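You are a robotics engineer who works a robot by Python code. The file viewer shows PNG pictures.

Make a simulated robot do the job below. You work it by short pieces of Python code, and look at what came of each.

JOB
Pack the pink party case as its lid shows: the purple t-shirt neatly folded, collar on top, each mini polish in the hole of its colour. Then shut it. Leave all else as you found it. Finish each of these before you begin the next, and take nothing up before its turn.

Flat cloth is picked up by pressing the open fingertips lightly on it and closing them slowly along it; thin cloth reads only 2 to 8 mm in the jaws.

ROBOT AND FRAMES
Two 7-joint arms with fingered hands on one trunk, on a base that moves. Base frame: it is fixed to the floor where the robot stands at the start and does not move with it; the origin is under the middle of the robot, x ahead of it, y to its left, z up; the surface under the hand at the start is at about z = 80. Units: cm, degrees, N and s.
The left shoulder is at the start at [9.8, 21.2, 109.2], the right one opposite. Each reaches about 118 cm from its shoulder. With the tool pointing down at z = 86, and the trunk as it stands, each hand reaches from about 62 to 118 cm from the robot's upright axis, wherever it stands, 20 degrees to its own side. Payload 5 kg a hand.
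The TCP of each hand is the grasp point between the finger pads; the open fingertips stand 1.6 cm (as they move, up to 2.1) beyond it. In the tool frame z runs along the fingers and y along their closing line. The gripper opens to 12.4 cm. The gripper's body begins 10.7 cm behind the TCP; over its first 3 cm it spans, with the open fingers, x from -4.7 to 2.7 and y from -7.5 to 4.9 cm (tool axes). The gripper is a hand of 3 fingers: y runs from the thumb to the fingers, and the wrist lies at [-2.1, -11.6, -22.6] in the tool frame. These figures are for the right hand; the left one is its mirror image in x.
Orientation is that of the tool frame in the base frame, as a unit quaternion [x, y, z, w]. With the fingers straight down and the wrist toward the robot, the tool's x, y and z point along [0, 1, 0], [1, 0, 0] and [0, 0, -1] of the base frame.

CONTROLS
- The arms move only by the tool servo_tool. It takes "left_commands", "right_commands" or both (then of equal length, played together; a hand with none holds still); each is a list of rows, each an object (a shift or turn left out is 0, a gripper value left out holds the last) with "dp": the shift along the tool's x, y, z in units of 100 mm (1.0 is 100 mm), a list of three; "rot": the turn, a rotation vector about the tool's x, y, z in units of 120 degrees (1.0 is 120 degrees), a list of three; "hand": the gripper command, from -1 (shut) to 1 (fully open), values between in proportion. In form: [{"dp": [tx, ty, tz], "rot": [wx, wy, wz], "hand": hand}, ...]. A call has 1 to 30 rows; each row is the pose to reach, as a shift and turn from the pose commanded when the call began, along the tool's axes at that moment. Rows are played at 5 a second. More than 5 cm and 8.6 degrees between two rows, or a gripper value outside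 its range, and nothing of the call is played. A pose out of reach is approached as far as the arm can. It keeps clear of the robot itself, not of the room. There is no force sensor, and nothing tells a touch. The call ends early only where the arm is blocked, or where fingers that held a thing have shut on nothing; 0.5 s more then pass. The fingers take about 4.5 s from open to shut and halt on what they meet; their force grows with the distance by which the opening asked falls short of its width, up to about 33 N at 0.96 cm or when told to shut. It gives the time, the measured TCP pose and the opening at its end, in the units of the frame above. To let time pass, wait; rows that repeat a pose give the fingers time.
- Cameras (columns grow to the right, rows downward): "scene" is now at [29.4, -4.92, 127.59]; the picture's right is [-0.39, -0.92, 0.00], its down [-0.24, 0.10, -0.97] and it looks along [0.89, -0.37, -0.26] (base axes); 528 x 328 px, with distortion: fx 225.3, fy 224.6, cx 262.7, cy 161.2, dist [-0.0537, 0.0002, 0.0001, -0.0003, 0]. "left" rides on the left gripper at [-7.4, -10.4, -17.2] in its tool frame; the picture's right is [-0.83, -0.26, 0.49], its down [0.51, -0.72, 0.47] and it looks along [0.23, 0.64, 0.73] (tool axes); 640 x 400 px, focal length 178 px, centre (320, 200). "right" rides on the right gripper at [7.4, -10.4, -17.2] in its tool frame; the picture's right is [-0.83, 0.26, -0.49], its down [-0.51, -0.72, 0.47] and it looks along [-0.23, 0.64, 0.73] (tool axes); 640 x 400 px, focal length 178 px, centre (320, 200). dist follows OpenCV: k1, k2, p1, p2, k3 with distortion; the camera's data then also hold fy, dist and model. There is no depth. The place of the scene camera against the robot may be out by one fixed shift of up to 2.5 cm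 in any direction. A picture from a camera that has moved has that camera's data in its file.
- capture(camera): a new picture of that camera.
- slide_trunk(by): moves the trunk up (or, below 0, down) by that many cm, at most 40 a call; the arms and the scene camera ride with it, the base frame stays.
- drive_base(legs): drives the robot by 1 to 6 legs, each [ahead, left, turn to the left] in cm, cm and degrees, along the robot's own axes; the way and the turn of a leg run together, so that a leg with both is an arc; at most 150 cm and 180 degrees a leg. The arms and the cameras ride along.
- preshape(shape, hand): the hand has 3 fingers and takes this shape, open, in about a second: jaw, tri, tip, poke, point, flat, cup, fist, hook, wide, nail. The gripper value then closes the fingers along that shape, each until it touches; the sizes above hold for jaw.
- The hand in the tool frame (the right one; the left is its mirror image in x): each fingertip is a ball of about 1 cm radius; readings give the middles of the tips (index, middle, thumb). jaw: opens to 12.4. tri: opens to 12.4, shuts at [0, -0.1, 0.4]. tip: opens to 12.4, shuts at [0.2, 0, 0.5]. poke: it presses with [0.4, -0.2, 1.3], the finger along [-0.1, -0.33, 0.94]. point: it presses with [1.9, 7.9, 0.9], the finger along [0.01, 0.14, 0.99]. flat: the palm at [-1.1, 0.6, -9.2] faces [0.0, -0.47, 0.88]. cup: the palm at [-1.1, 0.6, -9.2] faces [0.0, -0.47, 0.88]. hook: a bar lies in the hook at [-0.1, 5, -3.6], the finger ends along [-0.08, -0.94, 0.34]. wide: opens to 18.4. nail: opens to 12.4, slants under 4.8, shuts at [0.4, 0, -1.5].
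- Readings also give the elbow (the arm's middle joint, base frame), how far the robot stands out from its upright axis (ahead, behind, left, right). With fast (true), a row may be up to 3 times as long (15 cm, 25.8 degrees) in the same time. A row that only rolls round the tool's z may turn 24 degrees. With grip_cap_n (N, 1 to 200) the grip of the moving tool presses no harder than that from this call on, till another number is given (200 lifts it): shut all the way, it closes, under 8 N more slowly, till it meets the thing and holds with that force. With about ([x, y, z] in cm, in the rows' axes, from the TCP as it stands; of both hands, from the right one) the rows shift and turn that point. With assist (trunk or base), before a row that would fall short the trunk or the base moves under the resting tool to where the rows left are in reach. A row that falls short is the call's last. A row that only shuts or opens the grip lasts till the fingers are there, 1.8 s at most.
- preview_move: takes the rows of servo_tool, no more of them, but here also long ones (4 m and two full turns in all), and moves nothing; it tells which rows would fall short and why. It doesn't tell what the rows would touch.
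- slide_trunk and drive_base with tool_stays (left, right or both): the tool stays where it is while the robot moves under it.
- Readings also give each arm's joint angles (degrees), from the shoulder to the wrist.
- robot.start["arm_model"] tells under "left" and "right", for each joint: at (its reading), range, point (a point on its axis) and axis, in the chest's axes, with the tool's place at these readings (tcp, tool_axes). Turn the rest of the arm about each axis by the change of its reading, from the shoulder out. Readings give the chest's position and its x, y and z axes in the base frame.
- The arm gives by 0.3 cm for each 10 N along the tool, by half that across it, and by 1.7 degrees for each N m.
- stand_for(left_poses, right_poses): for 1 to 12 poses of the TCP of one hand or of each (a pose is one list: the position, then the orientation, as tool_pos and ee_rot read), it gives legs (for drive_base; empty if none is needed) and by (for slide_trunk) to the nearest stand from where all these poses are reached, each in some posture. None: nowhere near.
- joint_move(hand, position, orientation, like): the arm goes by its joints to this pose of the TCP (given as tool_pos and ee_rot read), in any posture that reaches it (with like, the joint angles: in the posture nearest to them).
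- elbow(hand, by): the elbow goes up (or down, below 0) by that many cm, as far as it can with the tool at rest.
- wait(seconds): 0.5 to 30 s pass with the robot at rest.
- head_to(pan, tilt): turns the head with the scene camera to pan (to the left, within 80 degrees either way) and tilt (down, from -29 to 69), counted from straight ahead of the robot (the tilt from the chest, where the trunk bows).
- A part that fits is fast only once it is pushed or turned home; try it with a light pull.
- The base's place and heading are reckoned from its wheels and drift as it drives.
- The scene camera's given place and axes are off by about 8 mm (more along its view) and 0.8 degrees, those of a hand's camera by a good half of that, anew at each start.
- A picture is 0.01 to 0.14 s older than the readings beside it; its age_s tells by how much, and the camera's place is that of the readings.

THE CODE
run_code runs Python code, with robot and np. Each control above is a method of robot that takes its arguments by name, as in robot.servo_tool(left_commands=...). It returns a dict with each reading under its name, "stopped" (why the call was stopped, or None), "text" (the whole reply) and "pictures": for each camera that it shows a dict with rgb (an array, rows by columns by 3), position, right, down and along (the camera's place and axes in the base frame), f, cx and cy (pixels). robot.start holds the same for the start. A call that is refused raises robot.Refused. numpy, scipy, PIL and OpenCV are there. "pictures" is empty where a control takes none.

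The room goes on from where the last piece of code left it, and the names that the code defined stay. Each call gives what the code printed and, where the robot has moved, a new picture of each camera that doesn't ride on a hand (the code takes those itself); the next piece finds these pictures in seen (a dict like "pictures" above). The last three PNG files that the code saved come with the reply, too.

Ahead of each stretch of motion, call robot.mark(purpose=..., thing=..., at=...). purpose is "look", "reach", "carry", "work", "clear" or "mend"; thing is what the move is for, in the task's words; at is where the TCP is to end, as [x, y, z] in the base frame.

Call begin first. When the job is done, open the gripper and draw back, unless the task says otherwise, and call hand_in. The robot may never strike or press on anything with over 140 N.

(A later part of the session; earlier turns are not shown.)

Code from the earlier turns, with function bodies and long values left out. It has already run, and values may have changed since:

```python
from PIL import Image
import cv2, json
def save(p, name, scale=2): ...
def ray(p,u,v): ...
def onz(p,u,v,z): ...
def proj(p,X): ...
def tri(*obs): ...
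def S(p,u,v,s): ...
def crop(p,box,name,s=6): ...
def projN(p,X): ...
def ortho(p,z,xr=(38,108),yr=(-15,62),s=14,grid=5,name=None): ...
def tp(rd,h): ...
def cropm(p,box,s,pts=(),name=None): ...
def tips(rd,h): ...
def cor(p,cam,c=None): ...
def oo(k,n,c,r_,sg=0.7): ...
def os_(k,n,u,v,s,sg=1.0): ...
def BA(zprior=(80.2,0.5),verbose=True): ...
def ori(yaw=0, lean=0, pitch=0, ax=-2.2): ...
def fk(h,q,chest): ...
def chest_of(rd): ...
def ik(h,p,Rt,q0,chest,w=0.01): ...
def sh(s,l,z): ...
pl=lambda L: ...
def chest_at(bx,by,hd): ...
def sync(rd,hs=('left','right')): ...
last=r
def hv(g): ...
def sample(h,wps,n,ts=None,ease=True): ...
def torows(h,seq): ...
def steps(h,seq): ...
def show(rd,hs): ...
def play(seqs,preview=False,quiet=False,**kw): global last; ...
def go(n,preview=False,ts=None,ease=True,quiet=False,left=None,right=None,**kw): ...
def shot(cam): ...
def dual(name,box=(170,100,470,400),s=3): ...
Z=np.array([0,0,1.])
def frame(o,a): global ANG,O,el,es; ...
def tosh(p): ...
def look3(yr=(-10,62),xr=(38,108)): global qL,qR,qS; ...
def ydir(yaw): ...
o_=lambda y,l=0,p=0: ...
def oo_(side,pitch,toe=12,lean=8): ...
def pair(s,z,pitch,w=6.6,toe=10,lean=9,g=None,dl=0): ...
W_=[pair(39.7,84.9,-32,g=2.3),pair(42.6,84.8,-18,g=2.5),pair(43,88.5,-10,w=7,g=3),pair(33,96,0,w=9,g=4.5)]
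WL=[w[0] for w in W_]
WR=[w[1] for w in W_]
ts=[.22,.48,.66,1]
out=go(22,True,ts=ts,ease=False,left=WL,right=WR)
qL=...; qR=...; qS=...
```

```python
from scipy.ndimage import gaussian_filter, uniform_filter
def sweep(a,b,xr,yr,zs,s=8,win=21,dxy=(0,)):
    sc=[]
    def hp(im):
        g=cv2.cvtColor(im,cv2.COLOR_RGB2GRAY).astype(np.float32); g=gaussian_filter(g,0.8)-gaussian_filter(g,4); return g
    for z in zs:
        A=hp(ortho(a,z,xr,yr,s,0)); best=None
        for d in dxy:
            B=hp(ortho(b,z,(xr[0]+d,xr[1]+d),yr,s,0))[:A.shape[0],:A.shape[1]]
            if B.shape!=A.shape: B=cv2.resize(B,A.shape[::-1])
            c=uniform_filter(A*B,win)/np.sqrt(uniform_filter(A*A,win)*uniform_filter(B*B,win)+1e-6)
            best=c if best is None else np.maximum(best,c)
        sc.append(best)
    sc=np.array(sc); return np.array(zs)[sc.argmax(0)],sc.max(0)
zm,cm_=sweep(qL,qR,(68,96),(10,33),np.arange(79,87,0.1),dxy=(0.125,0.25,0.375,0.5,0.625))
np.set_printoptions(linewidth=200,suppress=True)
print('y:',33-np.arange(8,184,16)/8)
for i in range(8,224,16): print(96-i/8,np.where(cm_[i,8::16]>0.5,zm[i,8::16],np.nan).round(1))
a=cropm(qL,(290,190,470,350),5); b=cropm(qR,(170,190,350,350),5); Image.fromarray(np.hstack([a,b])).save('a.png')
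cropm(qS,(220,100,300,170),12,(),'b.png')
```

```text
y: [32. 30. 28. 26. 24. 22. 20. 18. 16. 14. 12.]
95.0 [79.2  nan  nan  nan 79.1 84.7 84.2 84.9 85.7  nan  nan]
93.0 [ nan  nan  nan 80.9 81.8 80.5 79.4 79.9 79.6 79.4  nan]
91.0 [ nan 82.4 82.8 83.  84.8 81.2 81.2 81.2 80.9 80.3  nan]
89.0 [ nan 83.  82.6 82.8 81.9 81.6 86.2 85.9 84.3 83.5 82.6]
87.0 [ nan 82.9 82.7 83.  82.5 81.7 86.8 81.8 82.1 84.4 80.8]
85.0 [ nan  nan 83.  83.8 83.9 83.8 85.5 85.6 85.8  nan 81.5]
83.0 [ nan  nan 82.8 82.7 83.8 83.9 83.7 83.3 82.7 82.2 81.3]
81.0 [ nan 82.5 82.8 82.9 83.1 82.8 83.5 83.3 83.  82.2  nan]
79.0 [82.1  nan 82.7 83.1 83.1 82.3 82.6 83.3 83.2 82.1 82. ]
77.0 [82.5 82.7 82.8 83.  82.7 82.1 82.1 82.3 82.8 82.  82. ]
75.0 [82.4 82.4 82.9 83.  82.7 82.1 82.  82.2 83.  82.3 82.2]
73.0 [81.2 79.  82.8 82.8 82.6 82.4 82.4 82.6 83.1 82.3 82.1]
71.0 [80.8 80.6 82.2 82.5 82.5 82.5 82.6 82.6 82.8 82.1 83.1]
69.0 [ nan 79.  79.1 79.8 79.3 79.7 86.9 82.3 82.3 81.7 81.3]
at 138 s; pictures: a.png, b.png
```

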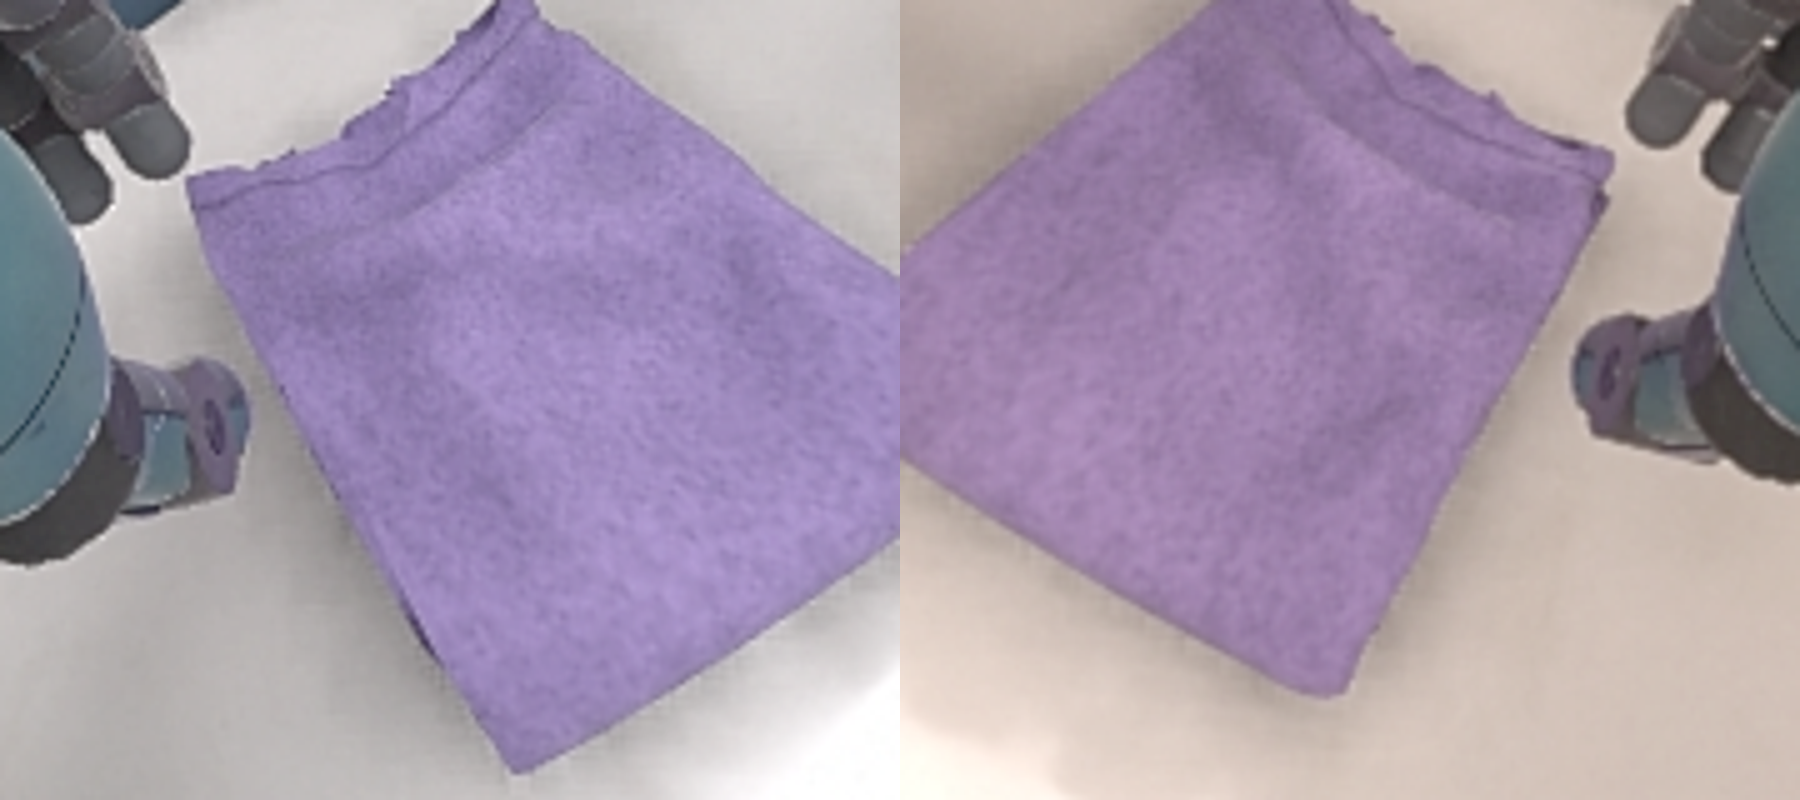

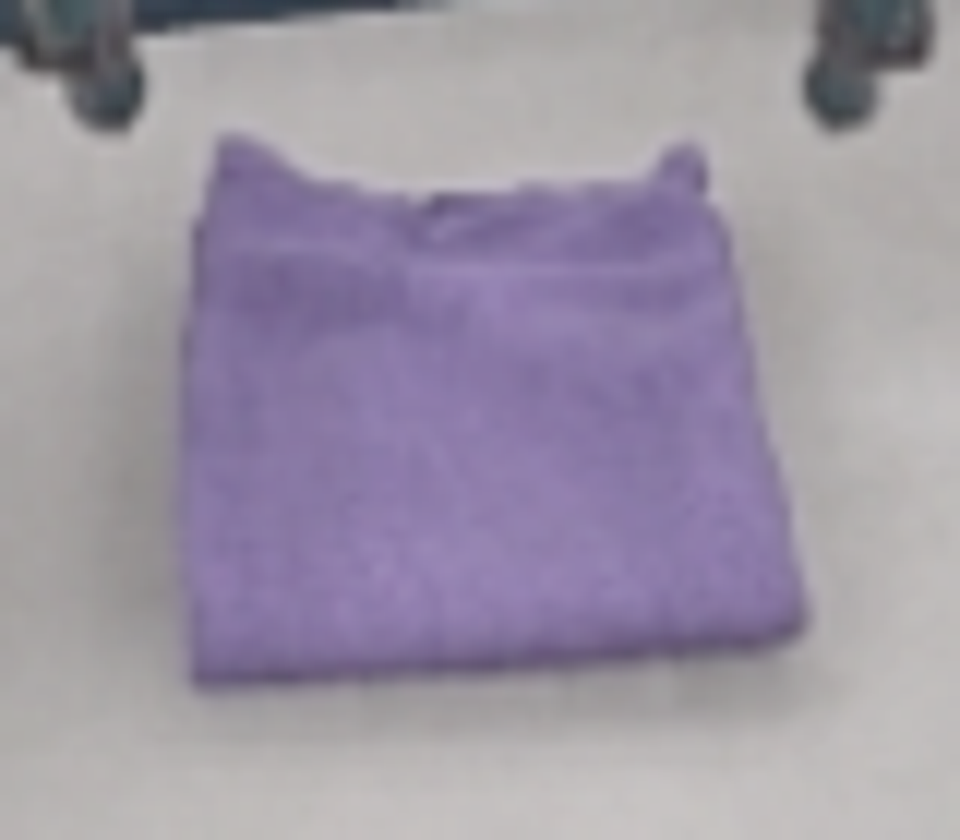

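```python
YB=-7.0
F=np.array([70.3,22.4,0]); gR=F+2.75*ydir(YB)
def ob(p,yaw=YB): return ori(yaw,0,p,ax=yaw)
WR=[(gR+[1.5,-3,92],ob(5),5.8),(gR+86*Z,ob(8),6),(gR+82.6*Z,ob(8),6)]
WL=[([80,41,97],o_(-35,6),4.5),([77,45,95],o_(-50,3),4.5),([76,46,94],o_(-55,0),4.5)]
out=go(16,True,ts=[.45,.78,1],left=WL,right=WR)
if 'every row' in out['text']:
    robot.mark(purpose="reach", thing="purple t-shirt", at=list(map(float,gR+82*Z)))
    go(16,ts=[.45,.78,1],left=WL,right=WR)
    go(2,right=[(gR+81.85*Z,)])
    qL,pL=shot('left'); qR,pR=shot('right'); save(pL,'a.png'); cropm(qR,(150,100,450,400),3,tips(last,'right'),'b.png')
```

```text
{'left': array([1.7, 3.6]), 'right': array([1.8, 2.2])}
every row is in reach
left fingertips at the last pose, as now bent (base frame): [[77.1, 42.9, 93.5], [79.2, 44.3, 93.5], [74.2, 48.8, 93.7]]
right fingertips at the last pose, as now bent (base frame): [[76.4, 22.5, 82.6], [76.1, 20.1, 82.6], [69.8, 22.4, 81.9]]
t 141.8
left pos [76.08 46.01 93.95] err [ 0.08  0.01 -0.05] rerr [-0.2 -0.2 -0.2] gap 4.45 tips [[-0.89, 3.16, 0.5], [1.58, 3.14, 0.43], [0.04, -3.28, 0.22]] q [95.9, 53.4, -77.6, 98.6, 82.3, -52.1, -5.8] elb [40.4, 88.71, 117.9]
right pos [73.05 22.12 82.66] err [0.02 0.06 0.06] rerr [ 0.1 -0.2 -0.1] gap 5.95 tips [[0.82, 3.98, 0.45], [-1.63, 3.94, 0.53], [-0.05, -4.13, 0.33]] q [71.8, 33.0, -65.1, 105.0, 15.7, -76.3, 65.2] elb [30.81, -12.91, 99.82]
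t 142.7
right pos [73.02 22.1  82.31] err [-0.01  0.04  0.46] rerr [ 0.3  0.  -0.1] gap 5.98 tips [[0.82, 3.98, 0.45], [-1.64, 4.04, 0.61], [0.05, -3.97, 0.26]] q [71.6, 32.9, -65.0, 104.7, 15.8, -76.0, 65.1] elb [30.7, -12.81, 99.59]
at 143 s; pictures: scene, a.png, b.png
```

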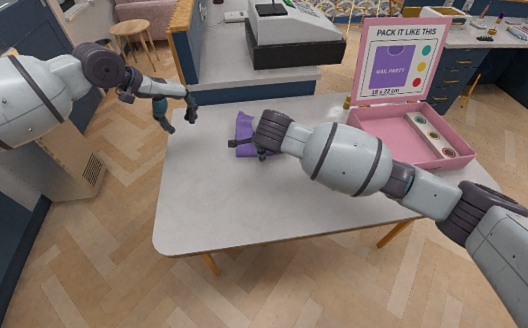

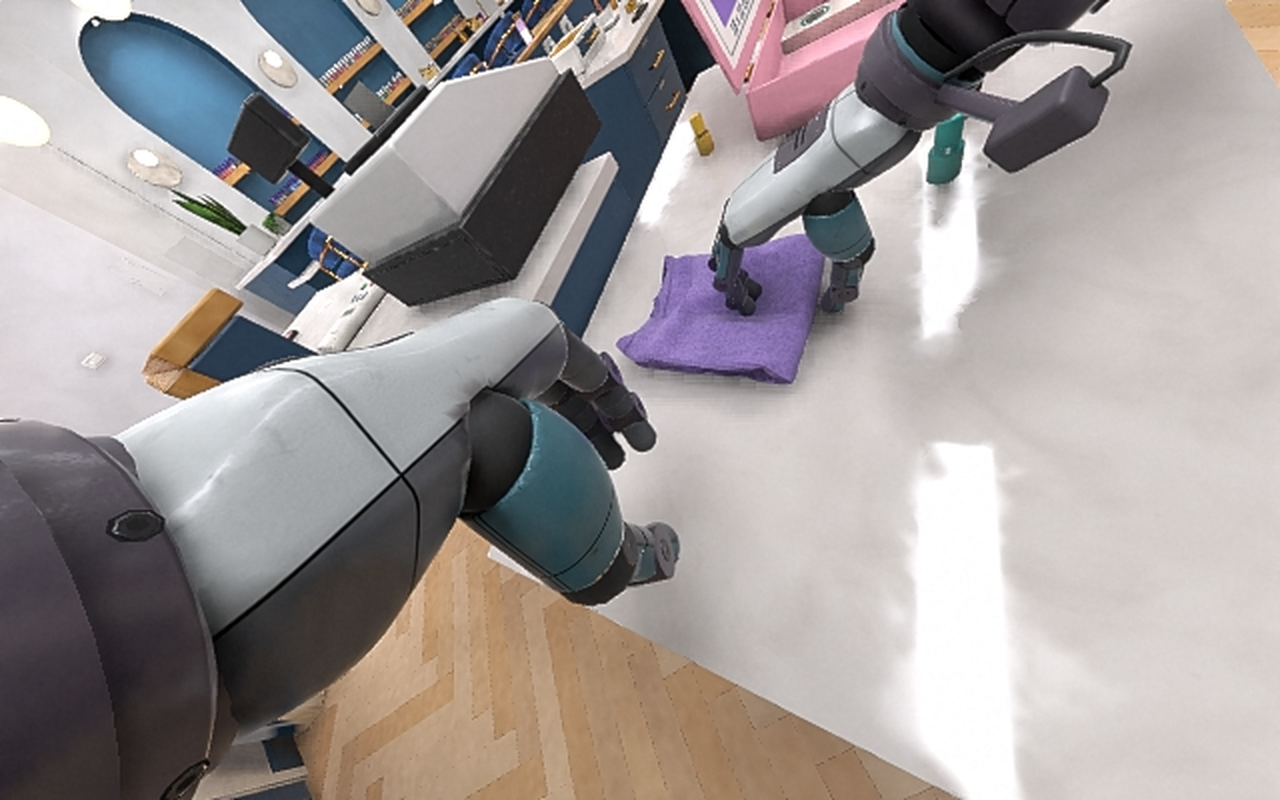

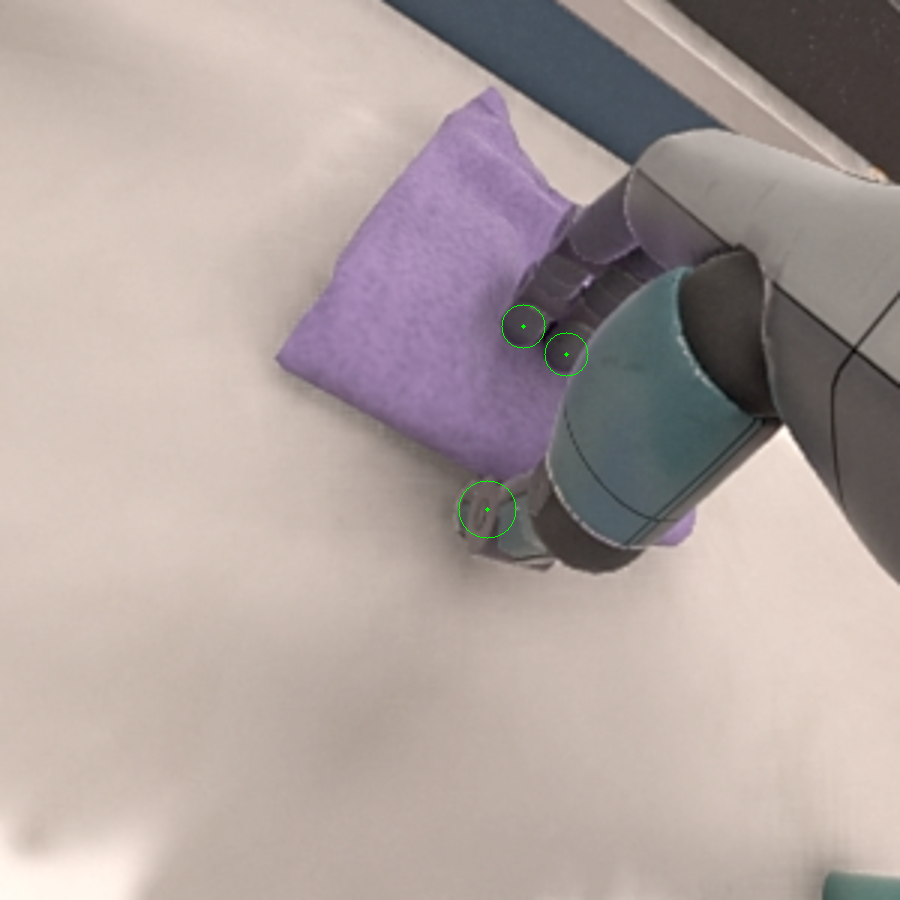

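```python
robot.mark(purpose="work", thing="purple t-shirt", at=list(map(float,gR+1.6*ydir(YB)+82*Z)))
go(8,ease=False,right=[(gR+1.6*ydir(YB)+82.05*Z,ob(13),2.8)],grip_cap_n=10)
qL,pL=shot('left'); qR,pR=shot('right'); cropm(qL,(290,80,460,210),7,(),'a.png'); cropm(qR,(200,110,420,330),5,tips(last,'right'),'b.png')
```

```text
t 144.9
right pos [74.66 21.86 82.23] err [ 0.04 -0.01  0.18] rerr [-0.3 -0.1 -0. ] gap 2.55 tips [[0.76, 1.79, 0.3], [-1.46, 2.13, 0.41], [0.18, -1.56, 0.13]] q [70.7, 32.7, -65.4, 104.0, 9.6, -73.1, 66.5] elb [30.31, -12.61, 99.07]
at 145 s; pictures: scene, a.png, b.png
```

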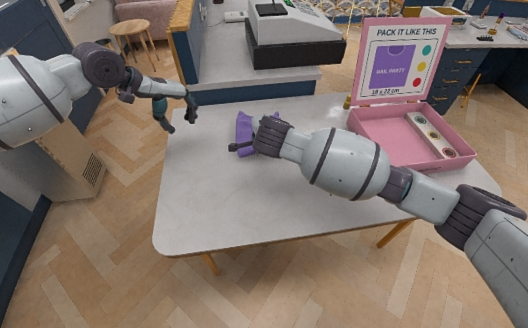

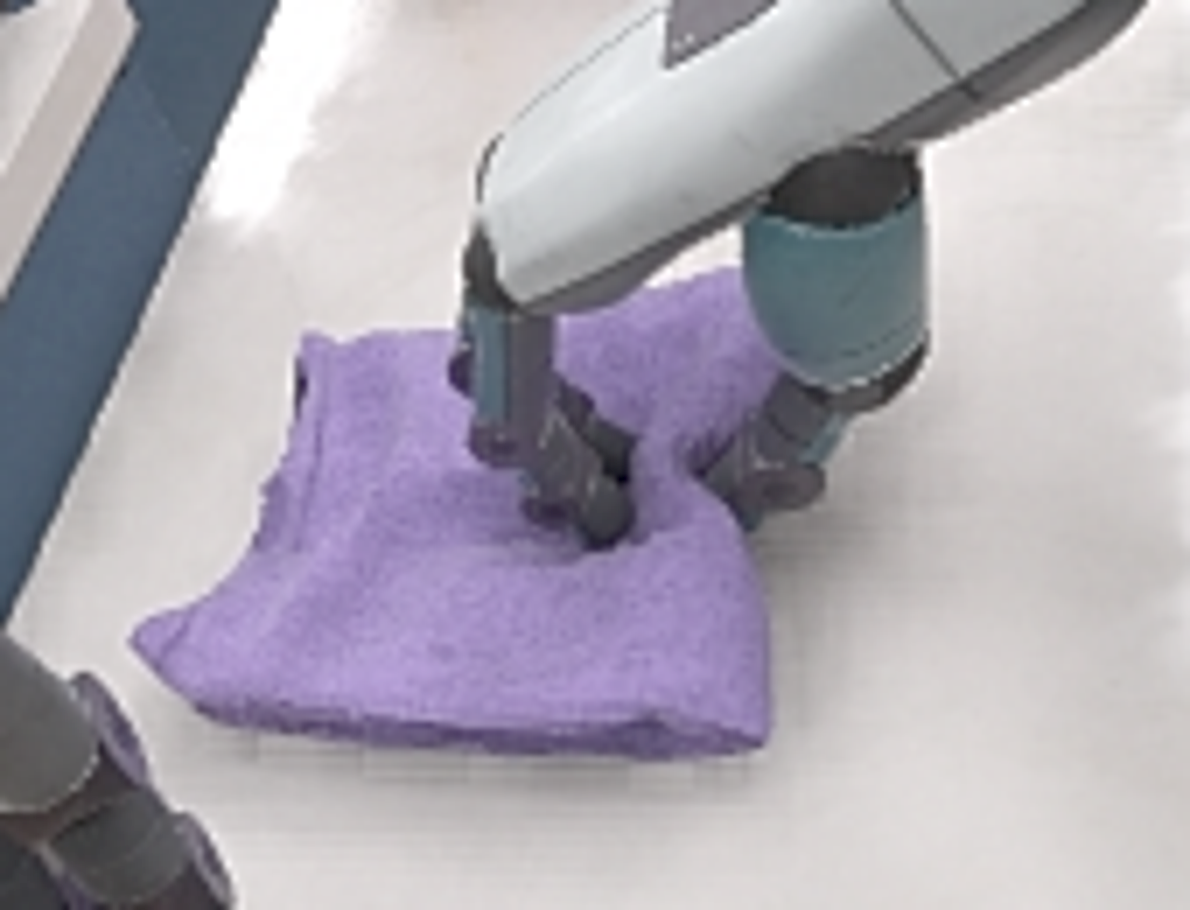

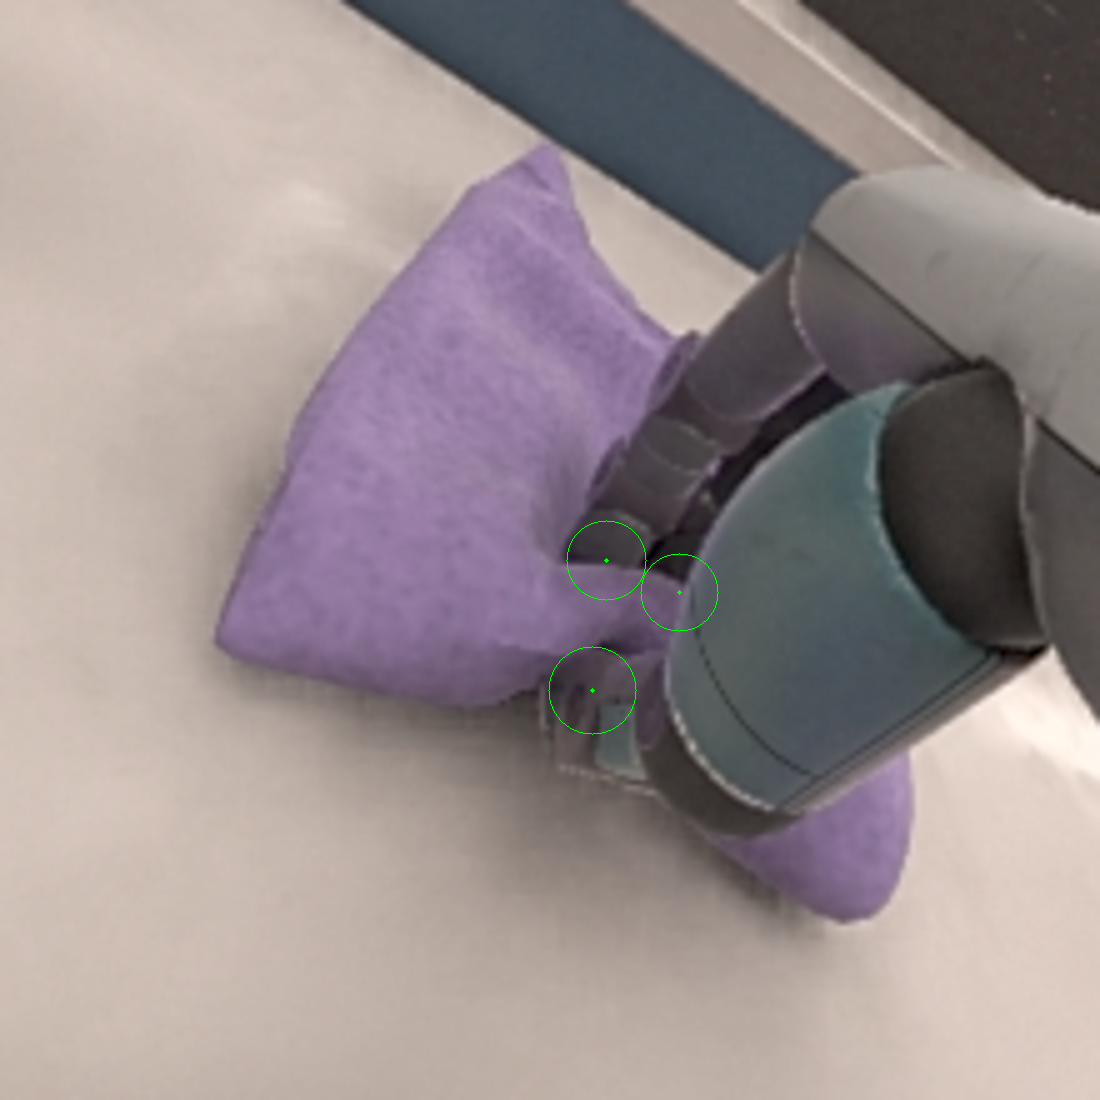

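```python
p2=gR+2.0*ydir(YB)
go(5,ease=False,ts=[.6,1],right=[(p2+81.95*Z,ob(17),0),(p2+81.95*Z,None,0)],grip_cap_n=11)
robot.mark(purpose="carry", thing="purple t-shirt", at=list(map(float,p2+1.5*ydir(YB)+89*Z)))
go(12,right=[(p2+0.3*ydir(YB)+84.5*Z,ob(16)),(p2+1.8*ydir(YB)+89*Z,ob(10))])
qL,pL=shot('left'); qR,pR=shot('right'); cropm(qL,(280,60,460,210),7,(),'a.png'); cropm(qR,(180,110,440,380),4,tips(last,'right'),'b.png')
```

```text
t 146.8
right pos [75.   21.84 82.09] err [-0.01  0.02  0.14] rerr [-0.3 -0.3 -0.1] gap 1.53 tips [[0.86, 1.39, 0.37], [-1.41, 1.73, 0.41], [0.04, -1.09, 0.13]] q [69.3, 32.9, -65.8, 104.4, 4.1, -71.2, 68.5] elb [29.6, -12.7, 98.3]
t 149.8
right pos [76.82 21.63 89.03] err [0.02 0.03 0.03] rerr [ 0.1 -0.2  0. ] gap 1.36 tips [[0.97, 1.3, 0.45], [-1.63, 1.51, 0.39], [0.04, -1.09, 0.13]] q [76.6, 31.8, -62.7, 103.7, 18.8, -77.8, 61.9] elb [33.4, -12.4, 102.29]
at 150 s; pictures: scene, a.png, b.png
```

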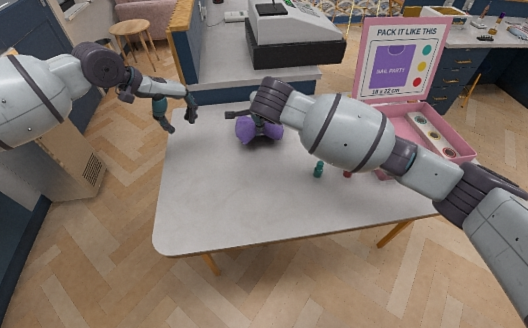

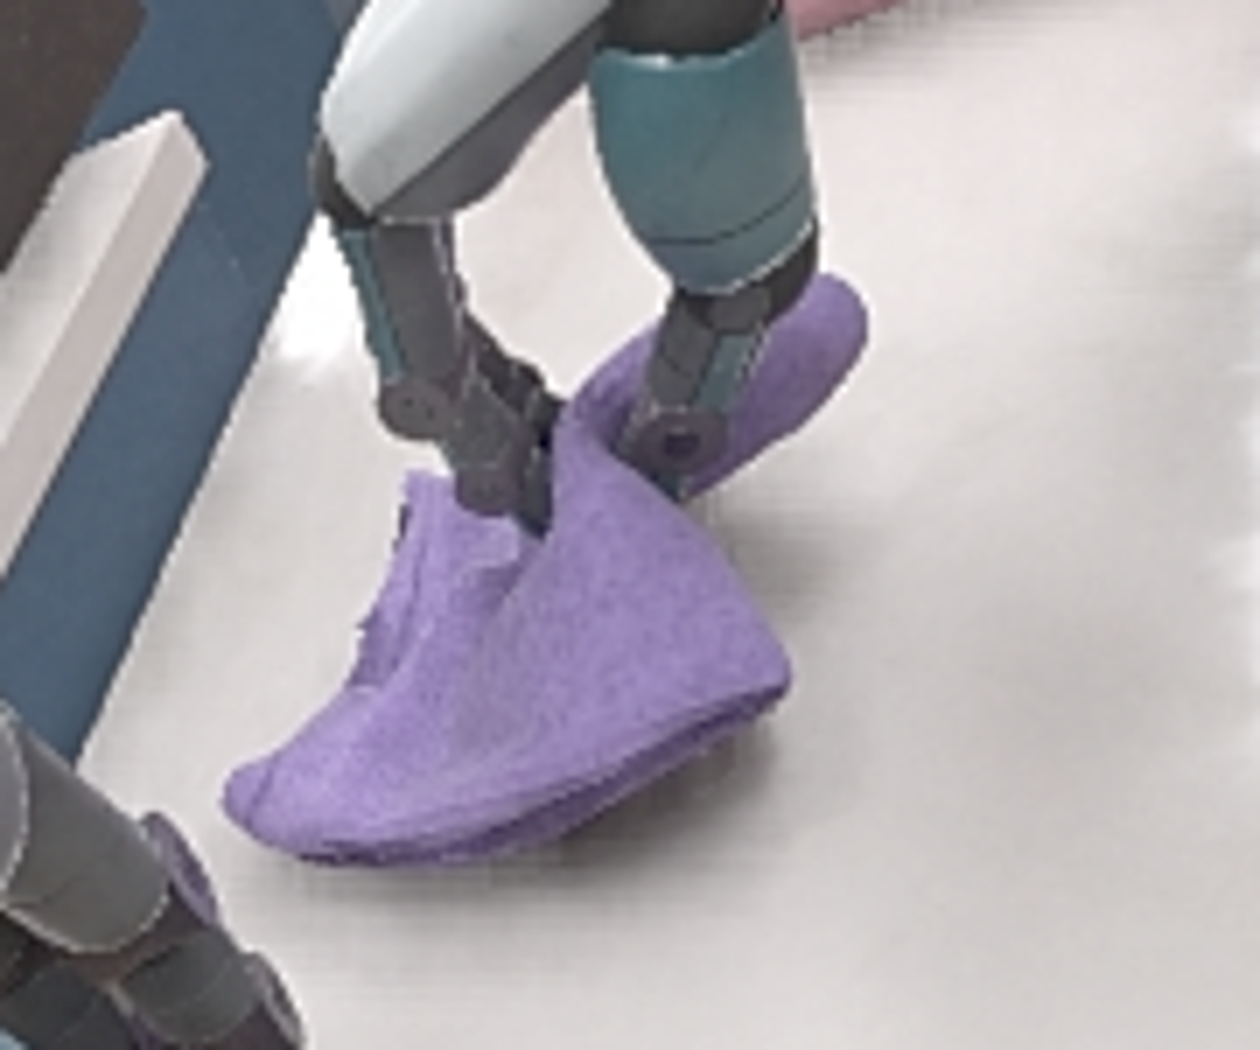

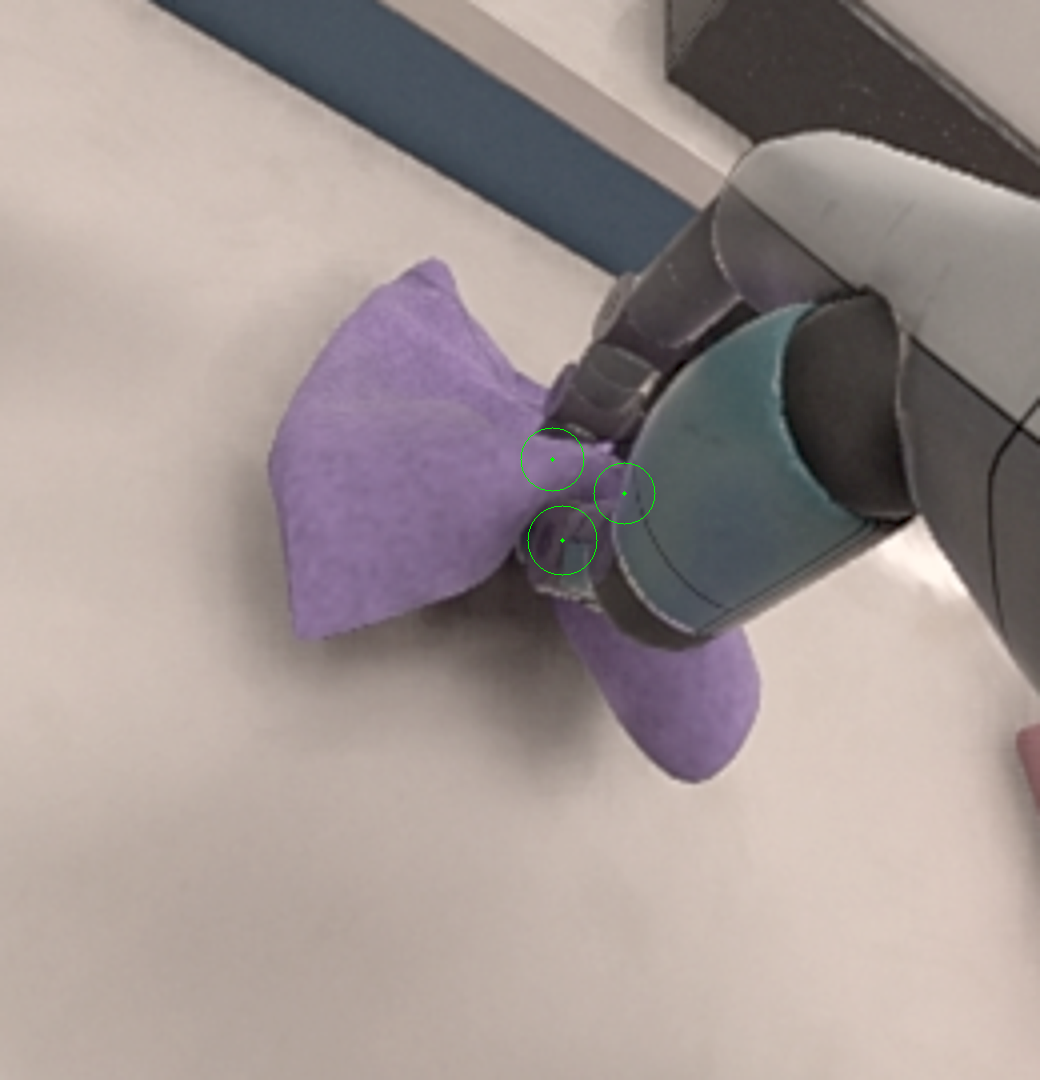

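```python
robot.mark(purpose="carry", thing="purple t-shirt", at=[80,20.5,107])
go(16,right=[(p2+4.5*ydir(YB)+95*Z,ob(5)),(p2+6*ydir(YB)+101*Z,ob(0)),([80,20.5,107],ob(0,5))])
qL,pL=shot('left'); qR,pR=shot('right'); qS,pS=shot('scene'); save(pL,'a.png'); cropm(qR,(180,110,440,380),4,(),'b.png'); cropm(qS,(200,30,330,170),7,(),'c.png')
```

```text
t 153.9
right pos [ 80.03  20.49 107.06] err [ 0.03 -0.01  0.06] rerr [ 0.  -0.2 -0.1] gap 1.36 tips [[0.97, 1.3, 0.45], [-1.57, 1.39, 0.46], [0.14, -1.08, 0.18]] q [92.1, 29.5, -54.8, 95.9, 46.1, -86.4, 40.1] elb [39.79, -11.58, 112.5]
at 154 s; pictures: scene, a.png, b.png, c.png
```

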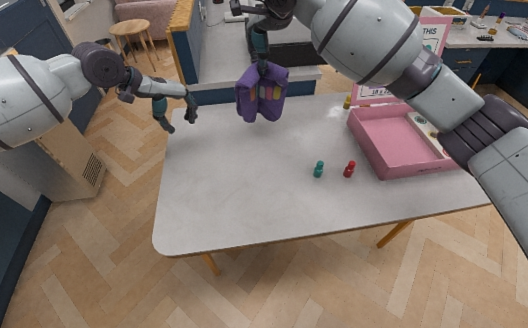

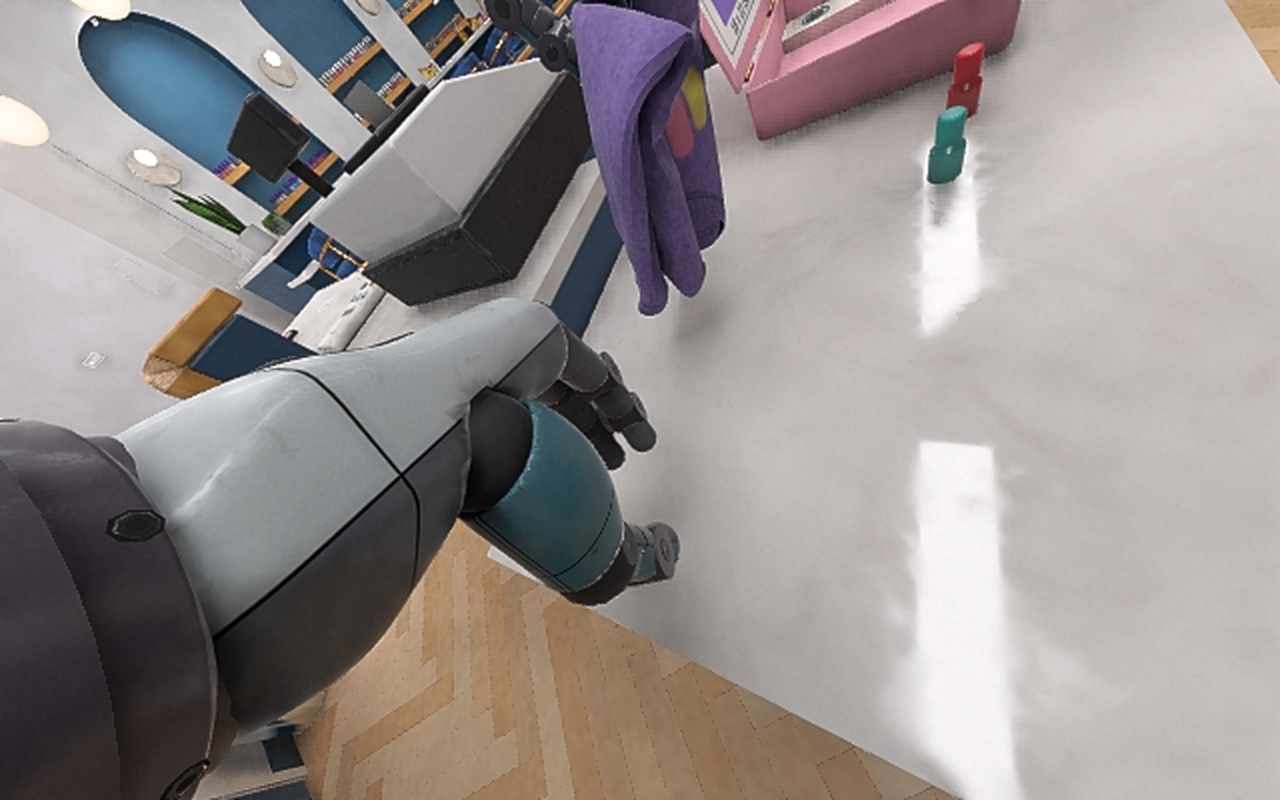

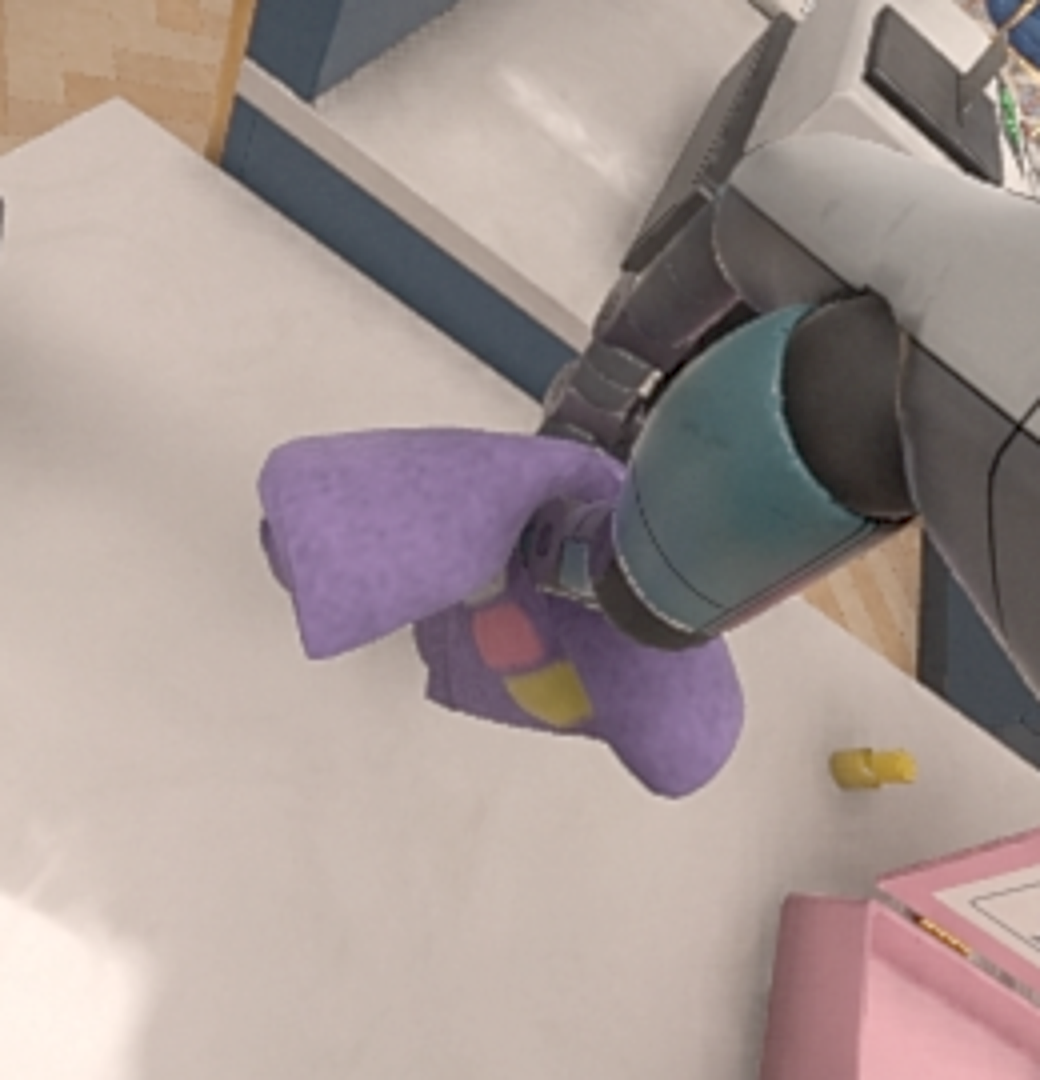

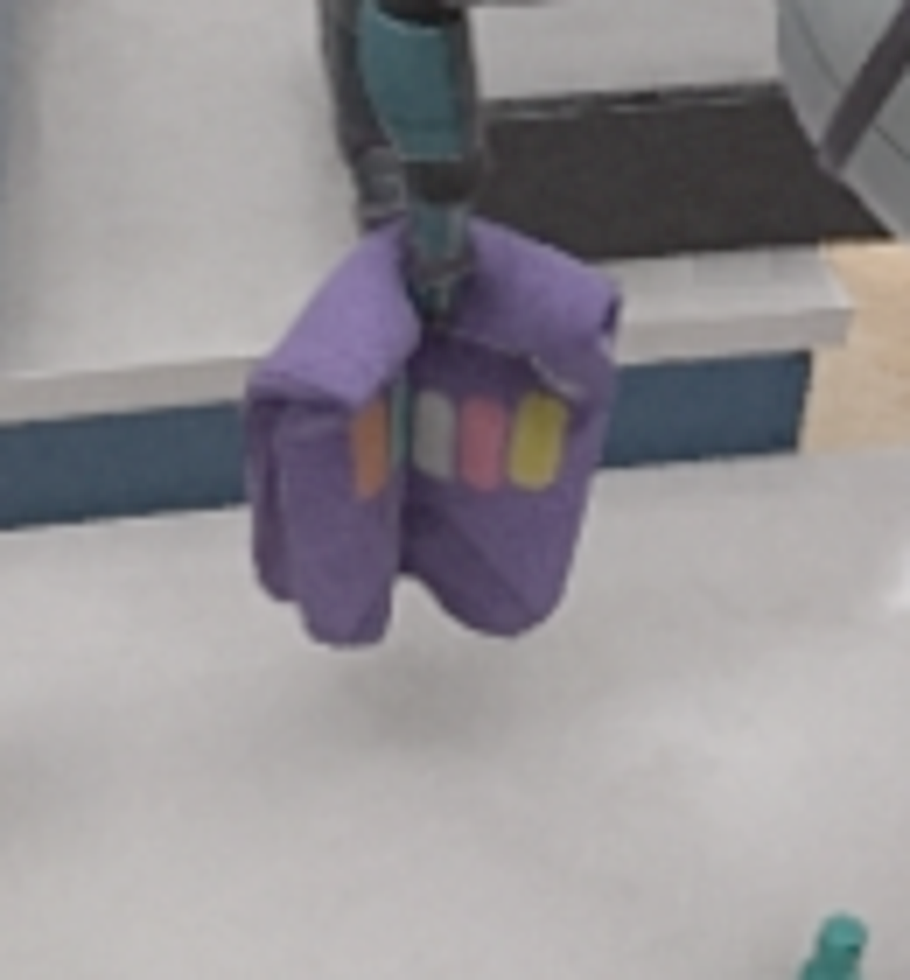

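```python
WR=[([73,17,110],ob(-4,60)),([64,12,111],ob(-10,118)),([58,8.5,111],ob(-15,171))]
WL=[([68,44,98],o_(-48),4.5),([60,41,100],o_(-40),4.5),([55,37,101],o_(-35),4.5)]
out=go(34,True,ts=[.33,.67,1],left=WL,right=WR)
if 'every row' in out['text']:
    robot.mark(purpose="carry", thing="purple t-shirt", at=[68,-24,111])
    go(30,ts=[.33,.67,1],left=WL,right=WR)
    qL,pL=shot('left'); save(pL,'a.png')
```

```text
{'left': array([1. , 0.9]), 'right': array([1.2, 6.3])}
every row is in reach
left fingertips at the last pose, as now bent (base frame): [[57.1, 34.5, 100.5], [58.5, 36.5, 100.5], [52.4, 39.1, 100.7]]
right fingertips at the last pose, as now bent (base frame): [[56.7, 7.8, 110.3], [57.0, 10.3, 110.3], [59.0, 8.1, 111.1]]
t 161.8
left pos [ 55.02  37.08 100.96] err [ 0.02  0.08 -0.04] rerr [-0.1 -0.1 -0.3] gap 4.45 tips [[-0.89, 3.16, 0.5], [1.58, 3.14, 0.43], [0.04, -3.28, 0.22]] q [98.0, 54.3, -77.3, 135.4, 53.5, -73.0, 53.7] elb [40.32, 89.21, 119.21]
right pos [ 58.     8.54 111.04] err [-0.    0.04  0.04] rerr [-0.3  0.  -0.3] gap 1.26 tips [[0.87, 1.35, 0.44], [-1.6, 1.35, 0.34], [0.14, -1.08, 0.18]] q [120.4, 46.3, -87.3, 103.6, 115.4, -106.4, -115.7] elb [33.29, -22.1, 131.02]
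at 162 s; pictures: scene, a.png
```

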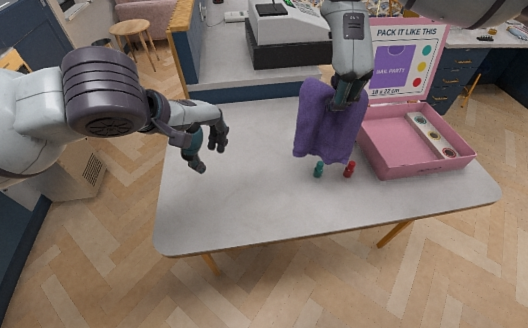

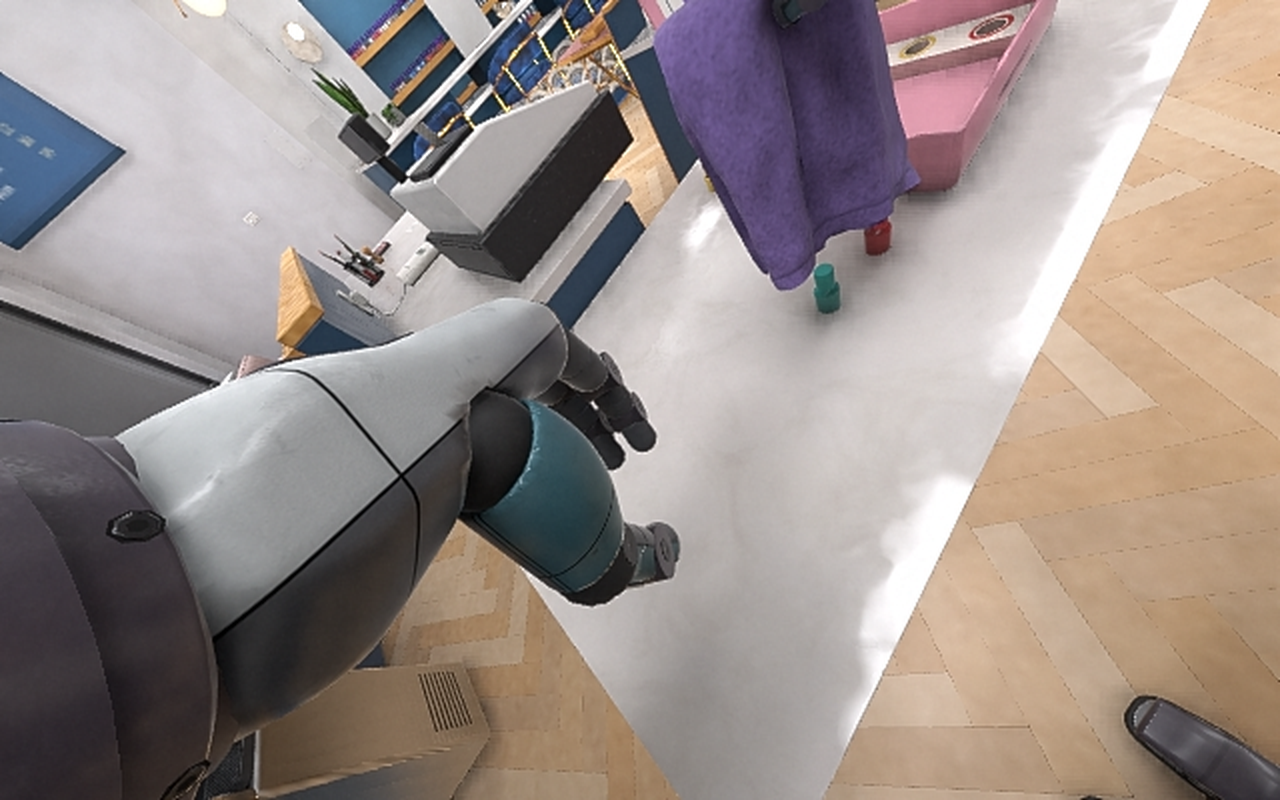

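```python
robot.mark(purpose="carry", thing="purple t-shirt", at=[68,-24,111])
r=robot.drive_base(legs=[[9.7,-39.1,6.6]]); last=r; sync(r); print(r['text'])
r=robot.head_to(pan=-20,tilt=52); last=r
qS,pS=shot('scene'); qL,pL=shot('left'); qR,pR=shot('right'); save(pS,'a.png',3); save(pL,'b.png'); save(pR,'c.png')
```

```text
clock: 166.8
left_tool_pos: [61.99, 4.49, 100.96]
left_ee_rot: [0.86, 0.511, 0.0, 0.001]
left_finger_gap: 4.45
left_shape: jaw
left_fingertips: [[-0.89, 3.16, 0.5], [1.58, 3.14, 0.43], [0.04, -3.28, 0.22]]
left_joint angles: [98.0, 54.3, -77.3, 135.4, 53.5, -73.0, 53.7]
left_elbow: [41.19, 54.4, 119.23]
right_tool_pos: [68.25, -23.59, 111.03]
right_ee_rot: [-0.685, 0.717, -0.095, 0.089]
right_finger_gap: 0.88
right_shape: jaw
right_fingertips: [[0.87, 1.35, 0.44], [-1.54, 1.31, 0.4], [0.16, -1.0, 0.22]]
right_joint angles: [120.3, 46.4, -87.3, 103.6, 115.4, -106.3, -115.6]
right_elbow: [47.3, -56.91, 130.91]
trunk travel left (down, up): [-46.3, 10.1]
robot x, y, heading: [5.15, -3.71, 0.2]
stands out: [75.0, 26.0, 66.0, 61.0]
chest position: [9.92, -3.66, 127.88]
chest axes: [[0.9108, 0.003, -0.4128], [-0.0034, 1.0, -0.0002], [0.4128, 0.0016, 0.9108]]
head pan, tilt: [-5.0, 50.1]
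at 168 s; pictures: scene, a.png, b.png, c.png
```

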